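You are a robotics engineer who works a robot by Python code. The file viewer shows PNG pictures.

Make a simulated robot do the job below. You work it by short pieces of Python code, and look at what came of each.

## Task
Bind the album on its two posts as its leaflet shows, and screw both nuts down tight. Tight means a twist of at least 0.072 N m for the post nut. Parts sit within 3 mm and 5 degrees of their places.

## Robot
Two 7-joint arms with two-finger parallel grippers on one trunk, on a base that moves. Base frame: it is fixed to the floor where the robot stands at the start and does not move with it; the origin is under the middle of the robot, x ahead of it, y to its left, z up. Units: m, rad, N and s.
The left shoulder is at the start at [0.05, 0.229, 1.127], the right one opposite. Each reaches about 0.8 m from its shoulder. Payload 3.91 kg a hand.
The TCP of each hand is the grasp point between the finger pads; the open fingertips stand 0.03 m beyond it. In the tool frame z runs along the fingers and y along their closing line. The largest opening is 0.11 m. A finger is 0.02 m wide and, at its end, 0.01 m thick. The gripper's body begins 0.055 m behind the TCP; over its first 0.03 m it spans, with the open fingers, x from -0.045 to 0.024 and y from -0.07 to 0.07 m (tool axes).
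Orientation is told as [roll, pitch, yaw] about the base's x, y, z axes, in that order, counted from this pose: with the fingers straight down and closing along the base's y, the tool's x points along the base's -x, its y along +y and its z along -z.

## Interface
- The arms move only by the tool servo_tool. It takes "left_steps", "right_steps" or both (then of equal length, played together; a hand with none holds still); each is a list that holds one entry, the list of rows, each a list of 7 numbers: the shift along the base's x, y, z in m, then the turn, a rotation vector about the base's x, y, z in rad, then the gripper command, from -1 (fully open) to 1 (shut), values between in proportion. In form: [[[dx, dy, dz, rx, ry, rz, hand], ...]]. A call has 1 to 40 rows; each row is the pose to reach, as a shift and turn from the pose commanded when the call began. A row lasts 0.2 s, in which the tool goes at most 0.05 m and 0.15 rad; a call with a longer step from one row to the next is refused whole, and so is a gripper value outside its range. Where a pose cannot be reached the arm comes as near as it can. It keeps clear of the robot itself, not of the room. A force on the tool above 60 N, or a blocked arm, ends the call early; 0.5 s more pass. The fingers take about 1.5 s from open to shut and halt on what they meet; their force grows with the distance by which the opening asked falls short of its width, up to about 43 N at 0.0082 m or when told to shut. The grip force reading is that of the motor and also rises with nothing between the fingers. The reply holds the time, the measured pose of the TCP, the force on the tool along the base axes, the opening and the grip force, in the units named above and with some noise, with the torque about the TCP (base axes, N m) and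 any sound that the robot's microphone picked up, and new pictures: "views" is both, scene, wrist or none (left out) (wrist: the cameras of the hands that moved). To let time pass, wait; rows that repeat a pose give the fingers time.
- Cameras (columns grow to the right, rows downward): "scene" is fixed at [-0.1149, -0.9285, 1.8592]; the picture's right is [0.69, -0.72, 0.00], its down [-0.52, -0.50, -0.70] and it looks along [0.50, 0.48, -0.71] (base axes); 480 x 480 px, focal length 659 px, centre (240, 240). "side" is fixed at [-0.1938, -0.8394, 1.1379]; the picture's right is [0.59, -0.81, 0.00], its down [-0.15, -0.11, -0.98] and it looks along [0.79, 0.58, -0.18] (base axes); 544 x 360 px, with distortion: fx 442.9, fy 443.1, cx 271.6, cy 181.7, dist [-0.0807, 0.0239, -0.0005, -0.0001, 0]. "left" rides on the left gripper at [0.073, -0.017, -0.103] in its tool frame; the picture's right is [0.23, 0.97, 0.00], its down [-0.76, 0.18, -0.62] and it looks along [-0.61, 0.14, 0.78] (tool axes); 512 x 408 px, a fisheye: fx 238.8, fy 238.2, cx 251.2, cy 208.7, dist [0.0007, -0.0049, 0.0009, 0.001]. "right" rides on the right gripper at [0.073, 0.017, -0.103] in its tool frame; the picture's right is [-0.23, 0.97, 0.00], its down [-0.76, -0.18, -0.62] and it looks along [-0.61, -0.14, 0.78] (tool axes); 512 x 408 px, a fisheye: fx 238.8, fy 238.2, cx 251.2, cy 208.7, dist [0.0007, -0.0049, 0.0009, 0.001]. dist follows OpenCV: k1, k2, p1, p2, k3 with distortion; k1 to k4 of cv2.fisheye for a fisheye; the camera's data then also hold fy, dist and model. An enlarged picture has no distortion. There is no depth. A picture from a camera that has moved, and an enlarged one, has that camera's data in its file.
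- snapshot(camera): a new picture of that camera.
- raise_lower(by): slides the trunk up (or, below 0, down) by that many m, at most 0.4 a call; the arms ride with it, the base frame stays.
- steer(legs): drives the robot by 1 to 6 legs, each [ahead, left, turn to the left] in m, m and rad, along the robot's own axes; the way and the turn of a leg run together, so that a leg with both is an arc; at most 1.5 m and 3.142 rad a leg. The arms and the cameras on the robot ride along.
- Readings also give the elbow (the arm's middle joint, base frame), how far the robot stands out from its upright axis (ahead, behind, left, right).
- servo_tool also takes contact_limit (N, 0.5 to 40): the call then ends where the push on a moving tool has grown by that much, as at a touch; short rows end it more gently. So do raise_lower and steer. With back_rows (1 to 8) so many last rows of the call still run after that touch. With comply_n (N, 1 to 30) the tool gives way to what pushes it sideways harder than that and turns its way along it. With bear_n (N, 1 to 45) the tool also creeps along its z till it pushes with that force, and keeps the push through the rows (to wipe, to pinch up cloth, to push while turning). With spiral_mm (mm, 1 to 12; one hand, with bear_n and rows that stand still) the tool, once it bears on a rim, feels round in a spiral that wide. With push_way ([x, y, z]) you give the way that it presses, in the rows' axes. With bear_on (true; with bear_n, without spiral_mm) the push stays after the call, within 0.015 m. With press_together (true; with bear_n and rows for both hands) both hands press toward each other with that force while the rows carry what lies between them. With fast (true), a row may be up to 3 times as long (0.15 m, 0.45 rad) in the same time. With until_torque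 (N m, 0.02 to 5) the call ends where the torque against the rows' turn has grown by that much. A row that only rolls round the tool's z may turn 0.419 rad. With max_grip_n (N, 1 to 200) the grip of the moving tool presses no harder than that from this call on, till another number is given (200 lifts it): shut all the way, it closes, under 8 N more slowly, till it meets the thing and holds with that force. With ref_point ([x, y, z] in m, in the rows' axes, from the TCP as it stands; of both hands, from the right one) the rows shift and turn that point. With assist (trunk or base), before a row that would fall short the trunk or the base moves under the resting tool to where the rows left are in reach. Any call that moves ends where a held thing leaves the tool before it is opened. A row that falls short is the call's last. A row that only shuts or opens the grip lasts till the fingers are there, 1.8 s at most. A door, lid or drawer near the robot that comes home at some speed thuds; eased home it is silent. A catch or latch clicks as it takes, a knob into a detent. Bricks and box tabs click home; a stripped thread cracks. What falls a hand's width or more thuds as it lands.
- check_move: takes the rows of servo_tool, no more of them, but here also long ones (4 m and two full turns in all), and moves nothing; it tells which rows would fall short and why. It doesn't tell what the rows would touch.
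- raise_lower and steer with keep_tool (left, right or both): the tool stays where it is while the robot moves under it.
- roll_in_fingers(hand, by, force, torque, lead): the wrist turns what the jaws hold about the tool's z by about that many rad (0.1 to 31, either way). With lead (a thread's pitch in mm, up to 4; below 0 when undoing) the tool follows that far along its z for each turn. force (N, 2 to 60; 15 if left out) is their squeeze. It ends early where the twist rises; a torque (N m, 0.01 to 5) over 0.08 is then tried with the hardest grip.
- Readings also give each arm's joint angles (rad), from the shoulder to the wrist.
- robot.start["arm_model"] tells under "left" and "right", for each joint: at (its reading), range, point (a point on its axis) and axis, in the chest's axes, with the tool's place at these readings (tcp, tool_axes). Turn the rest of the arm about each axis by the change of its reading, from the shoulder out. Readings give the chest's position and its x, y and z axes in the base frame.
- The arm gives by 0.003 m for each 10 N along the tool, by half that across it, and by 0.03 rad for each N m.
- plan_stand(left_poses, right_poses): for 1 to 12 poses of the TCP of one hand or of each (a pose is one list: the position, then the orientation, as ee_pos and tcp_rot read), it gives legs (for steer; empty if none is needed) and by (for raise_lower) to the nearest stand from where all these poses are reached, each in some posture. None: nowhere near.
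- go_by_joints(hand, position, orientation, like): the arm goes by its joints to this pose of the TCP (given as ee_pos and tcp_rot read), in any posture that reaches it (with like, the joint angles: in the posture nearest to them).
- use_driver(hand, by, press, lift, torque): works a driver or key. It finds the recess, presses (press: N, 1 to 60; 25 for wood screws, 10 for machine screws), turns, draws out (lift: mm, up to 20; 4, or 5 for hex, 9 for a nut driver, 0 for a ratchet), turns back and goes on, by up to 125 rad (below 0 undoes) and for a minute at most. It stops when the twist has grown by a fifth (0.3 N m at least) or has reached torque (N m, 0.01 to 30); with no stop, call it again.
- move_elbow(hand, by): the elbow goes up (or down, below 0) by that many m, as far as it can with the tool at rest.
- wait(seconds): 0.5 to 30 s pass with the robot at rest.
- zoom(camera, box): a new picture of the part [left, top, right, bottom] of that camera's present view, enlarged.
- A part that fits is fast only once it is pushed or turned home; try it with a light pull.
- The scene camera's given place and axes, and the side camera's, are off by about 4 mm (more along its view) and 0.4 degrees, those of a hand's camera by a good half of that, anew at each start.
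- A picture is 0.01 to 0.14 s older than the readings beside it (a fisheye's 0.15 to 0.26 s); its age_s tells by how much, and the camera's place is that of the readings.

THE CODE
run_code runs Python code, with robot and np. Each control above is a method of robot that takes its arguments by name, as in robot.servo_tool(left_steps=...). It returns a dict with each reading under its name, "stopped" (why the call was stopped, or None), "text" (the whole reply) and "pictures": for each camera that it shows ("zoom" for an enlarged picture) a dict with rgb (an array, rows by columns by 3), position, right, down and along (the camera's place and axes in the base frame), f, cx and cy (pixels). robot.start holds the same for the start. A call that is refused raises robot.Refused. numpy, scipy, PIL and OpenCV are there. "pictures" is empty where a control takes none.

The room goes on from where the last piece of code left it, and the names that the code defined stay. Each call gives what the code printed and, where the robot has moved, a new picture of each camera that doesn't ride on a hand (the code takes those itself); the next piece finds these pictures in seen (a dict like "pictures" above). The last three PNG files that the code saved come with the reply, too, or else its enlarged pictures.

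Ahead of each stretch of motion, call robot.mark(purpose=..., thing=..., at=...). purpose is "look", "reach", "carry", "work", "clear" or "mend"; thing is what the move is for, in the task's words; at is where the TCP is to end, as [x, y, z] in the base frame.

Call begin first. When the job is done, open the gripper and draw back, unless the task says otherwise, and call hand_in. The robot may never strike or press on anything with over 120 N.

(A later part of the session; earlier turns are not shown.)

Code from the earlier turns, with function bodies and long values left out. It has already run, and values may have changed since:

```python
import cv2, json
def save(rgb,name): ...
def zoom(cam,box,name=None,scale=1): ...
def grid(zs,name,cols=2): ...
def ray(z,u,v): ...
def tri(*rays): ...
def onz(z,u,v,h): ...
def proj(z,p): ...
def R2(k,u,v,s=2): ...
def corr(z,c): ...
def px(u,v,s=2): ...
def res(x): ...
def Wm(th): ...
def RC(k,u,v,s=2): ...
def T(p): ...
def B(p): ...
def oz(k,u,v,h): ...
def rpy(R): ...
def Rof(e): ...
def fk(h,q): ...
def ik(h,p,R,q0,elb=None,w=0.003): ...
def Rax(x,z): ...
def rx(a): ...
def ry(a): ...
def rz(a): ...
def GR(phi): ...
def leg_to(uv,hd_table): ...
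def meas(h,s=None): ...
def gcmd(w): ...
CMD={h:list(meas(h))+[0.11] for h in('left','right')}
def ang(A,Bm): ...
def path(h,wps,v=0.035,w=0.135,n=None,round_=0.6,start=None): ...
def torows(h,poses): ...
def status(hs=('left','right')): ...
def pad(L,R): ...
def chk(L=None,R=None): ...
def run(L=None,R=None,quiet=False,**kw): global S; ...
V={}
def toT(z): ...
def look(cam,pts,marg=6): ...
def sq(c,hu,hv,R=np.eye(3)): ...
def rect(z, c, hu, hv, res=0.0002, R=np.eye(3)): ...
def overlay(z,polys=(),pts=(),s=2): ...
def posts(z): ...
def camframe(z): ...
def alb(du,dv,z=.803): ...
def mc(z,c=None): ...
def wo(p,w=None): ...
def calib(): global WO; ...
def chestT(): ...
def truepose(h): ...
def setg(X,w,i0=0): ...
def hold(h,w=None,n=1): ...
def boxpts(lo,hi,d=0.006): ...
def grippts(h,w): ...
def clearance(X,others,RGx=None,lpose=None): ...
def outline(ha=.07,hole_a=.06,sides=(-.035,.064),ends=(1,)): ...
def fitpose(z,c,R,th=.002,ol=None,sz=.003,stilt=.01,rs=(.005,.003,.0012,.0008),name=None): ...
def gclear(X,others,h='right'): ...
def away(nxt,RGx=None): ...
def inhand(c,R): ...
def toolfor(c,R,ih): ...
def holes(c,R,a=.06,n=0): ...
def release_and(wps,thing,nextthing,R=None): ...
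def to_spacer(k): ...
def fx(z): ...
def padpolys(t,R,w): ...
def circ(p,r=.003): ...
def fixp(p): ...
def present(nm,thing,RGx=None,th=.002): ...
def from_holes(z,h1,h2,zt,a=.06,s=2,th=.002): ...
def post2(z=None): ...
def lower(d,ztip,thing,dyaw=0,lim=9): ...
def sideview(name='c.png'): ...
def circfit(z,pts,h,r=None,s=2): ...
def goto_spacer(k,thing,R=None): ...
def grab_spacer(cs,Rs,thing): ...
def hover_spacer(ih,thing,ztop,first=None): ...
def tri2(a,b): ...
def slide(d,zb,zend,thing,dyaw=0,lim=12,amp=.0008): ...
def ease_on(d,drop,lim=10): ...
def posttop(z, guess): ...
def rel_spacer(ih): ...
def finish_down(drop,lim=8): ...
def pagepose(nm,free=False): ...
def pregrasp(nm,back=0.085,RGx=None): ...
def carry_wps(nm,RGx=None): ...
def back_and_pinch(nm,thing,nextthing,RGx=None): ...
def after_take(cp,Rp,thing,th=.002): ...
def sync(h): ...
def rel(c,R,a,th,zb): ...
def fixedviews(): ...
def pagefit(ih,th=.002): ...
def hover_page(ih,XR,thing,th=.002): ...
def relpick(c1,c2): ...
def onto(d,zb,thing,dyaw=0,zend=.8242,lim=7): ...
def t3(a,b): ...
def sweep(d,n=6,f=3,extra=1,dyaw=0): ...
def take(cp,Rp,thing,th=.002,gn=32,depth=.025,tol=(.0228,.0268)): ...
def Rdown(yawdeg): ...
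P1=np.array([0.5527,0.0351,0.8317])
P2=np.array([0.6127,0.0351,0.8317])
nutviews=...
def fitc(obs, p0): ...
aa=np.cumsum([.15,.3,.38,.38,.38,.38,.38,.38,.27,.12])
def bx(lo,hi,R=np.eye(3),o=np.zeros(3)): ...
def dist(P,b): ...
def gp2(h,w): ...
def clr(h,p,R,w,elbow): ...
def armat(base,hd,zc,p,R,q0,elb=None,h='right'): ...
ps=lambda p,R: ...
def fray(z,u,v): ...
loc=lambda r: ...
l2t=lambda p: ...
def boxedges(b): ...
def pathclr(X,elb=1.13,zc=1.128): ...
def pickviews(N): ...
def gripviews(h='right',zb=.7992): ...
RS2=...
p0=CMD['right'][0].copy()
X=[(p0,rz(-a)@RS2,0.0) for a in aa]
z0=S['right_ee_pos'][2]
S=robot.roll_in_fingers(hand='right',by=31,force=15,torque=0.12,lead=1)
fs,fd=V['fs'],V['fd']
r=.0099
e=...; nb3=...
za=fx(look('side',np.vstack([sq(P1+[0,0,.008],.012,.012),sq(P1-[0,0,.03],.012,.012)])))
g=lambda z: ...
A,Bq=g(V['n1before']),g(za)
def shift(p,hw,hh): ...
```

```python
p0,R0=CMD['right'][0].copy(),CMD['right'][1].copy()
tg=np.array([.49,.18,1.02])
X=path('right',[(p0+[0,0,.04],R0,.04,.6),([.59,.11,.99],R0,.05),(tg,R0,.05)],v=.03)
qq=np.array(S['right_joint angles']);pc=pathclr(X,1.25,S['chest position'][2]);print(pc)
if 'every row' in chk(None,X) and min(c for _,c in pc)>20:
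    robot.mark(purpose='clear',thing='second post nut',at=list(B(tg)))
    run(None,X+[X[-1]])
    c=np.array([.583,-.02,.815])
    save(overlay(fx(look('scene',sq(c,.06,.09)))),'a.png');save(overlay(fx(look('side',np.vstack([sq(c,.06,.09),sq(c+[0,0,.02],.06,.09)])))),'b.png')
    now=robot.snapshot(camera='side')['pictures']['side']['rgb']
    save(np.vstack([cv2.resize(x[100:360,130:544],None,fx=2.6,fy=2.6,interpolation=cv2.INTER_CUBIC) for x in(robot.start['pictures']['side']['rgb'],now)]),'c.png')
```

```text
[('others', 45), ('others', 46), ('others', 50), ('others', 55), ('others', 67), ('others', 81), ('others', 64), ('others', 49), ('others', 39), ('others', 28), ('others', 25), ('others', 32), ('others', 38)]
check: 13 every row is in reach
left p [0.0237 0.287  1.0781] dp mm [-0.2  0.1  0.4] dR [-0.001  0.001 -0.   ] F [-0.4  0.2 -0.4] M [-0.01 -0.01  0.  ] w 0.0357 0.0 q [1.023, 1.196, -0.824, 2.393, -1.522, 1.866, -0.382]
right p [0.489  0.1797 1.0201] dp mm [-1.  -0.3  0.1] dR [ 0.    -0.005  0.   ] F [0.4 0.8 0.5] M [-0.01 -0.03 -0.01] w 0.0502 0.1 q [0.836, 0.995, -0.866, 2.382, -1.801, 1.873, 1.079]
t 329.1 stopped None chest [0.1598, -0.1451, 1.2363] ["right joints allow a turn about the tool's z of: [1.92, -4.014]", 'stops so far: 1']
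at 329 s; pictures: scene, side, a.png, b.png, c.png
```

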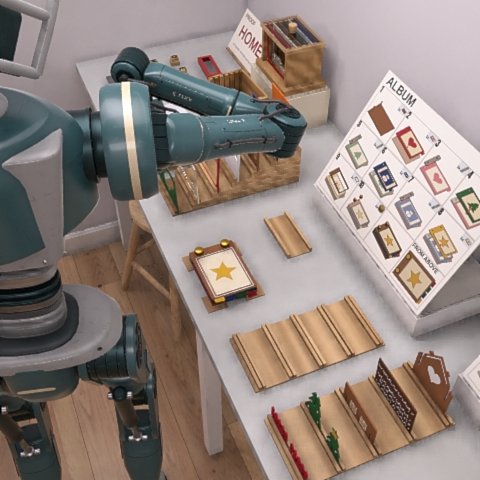

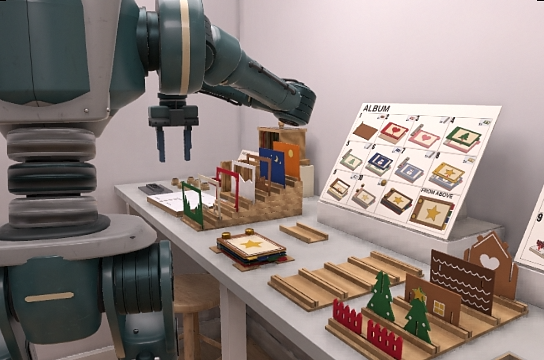

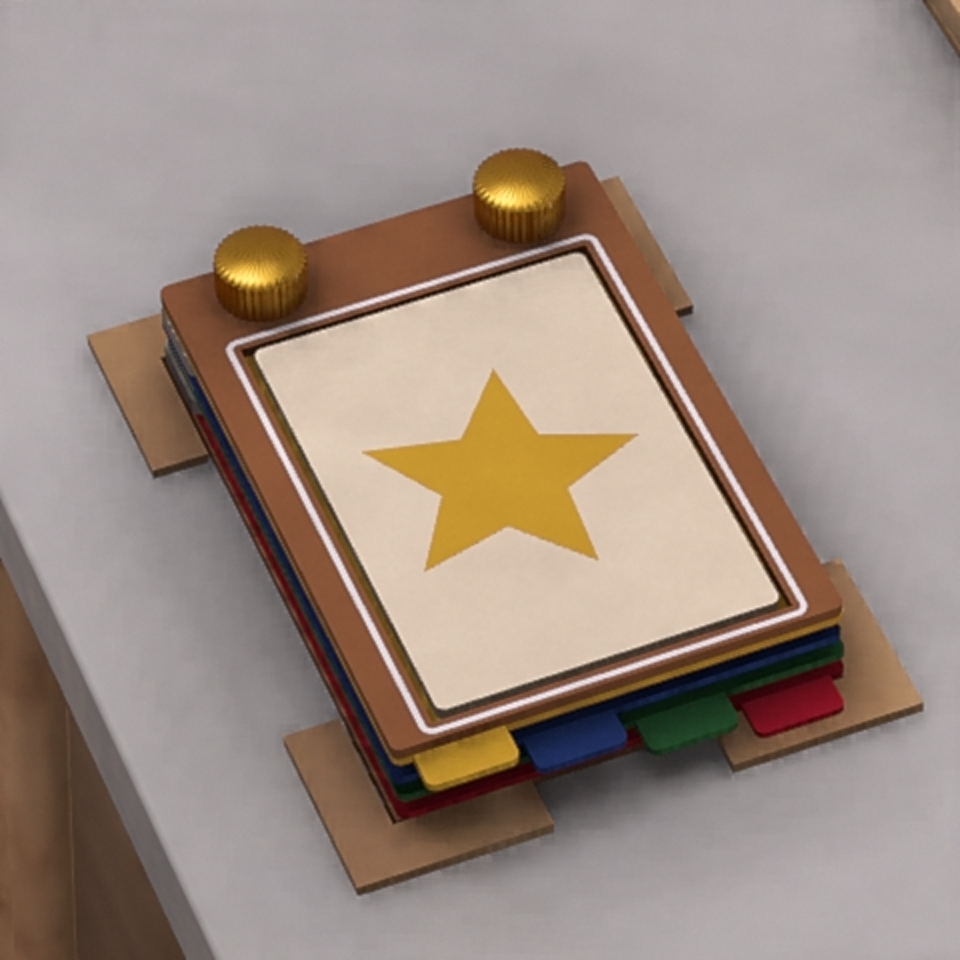

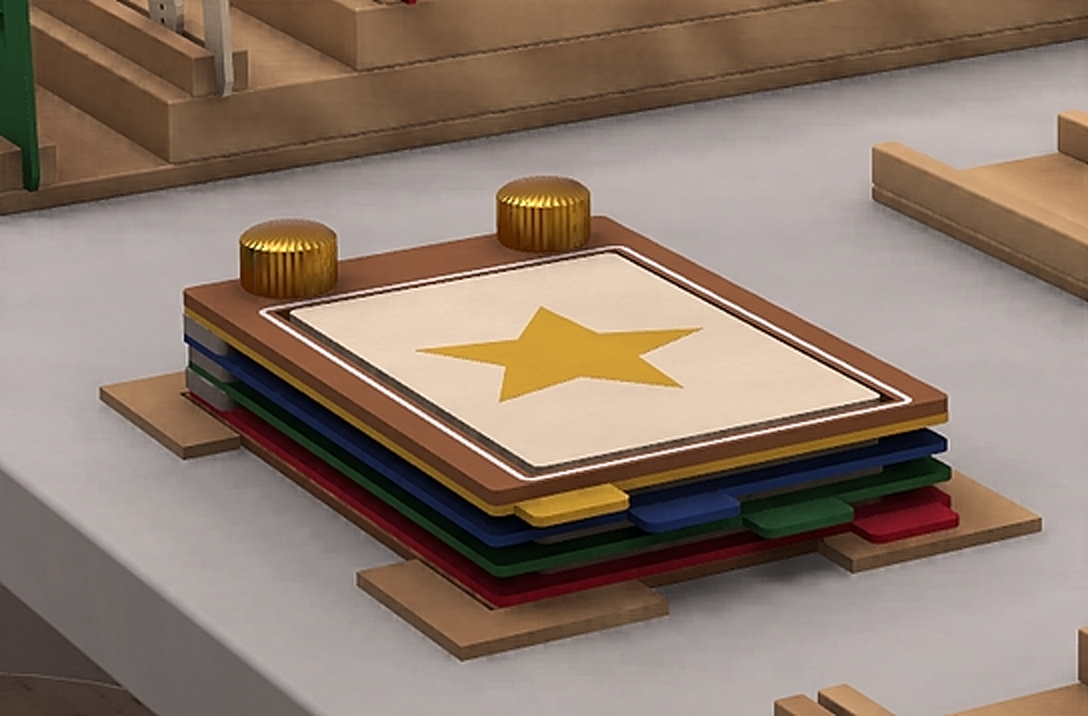

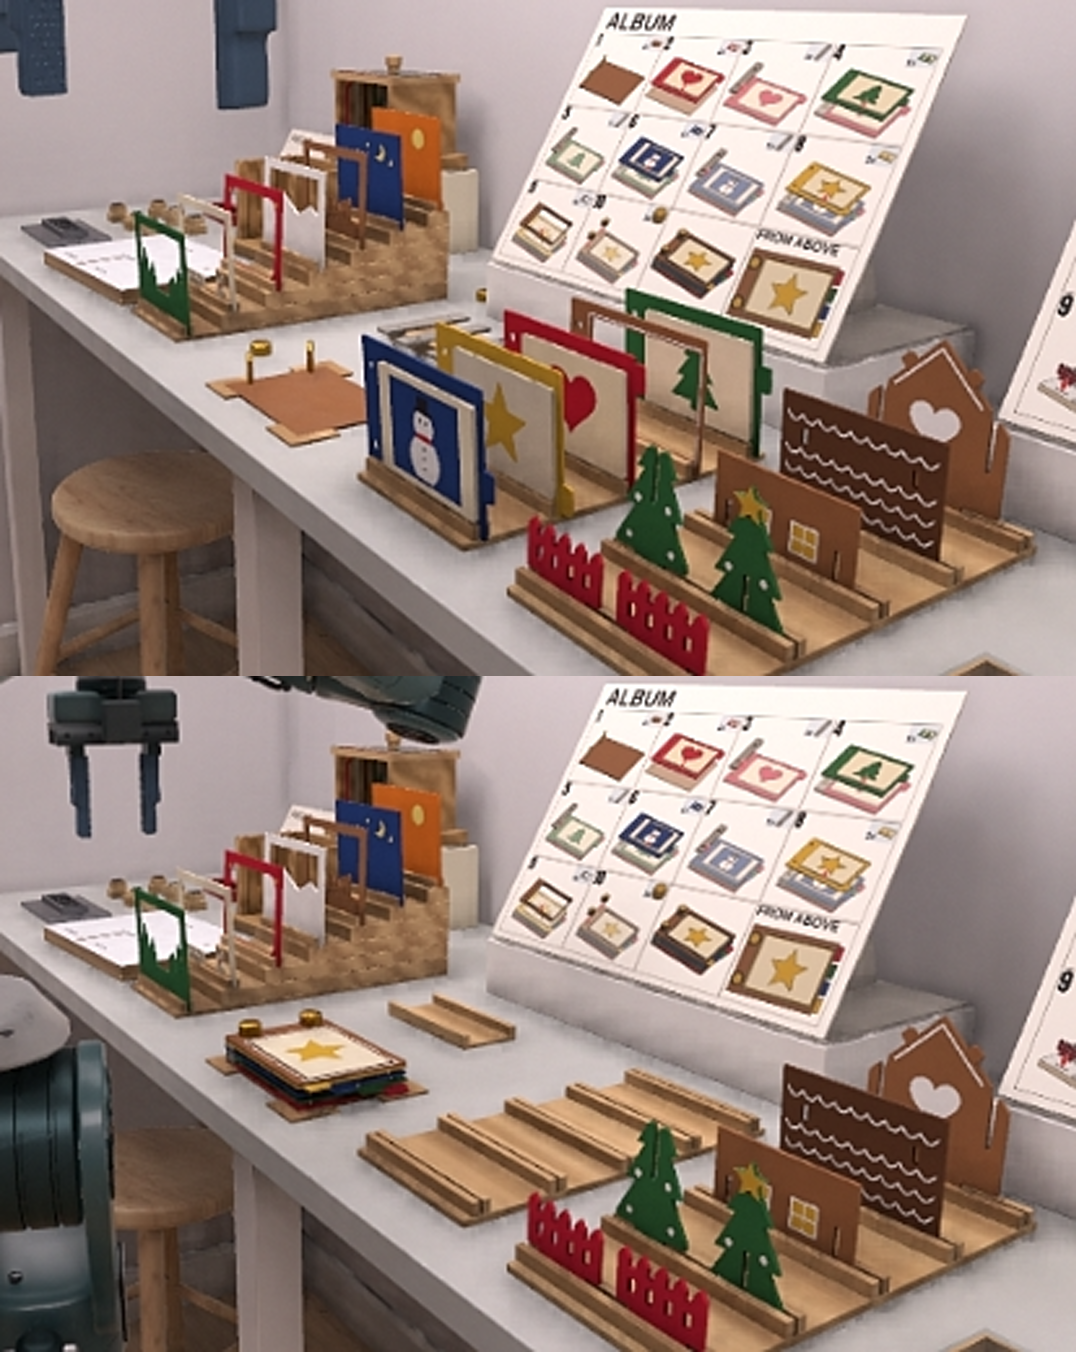

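Request:
hand_in()

```text
Handed in.
```

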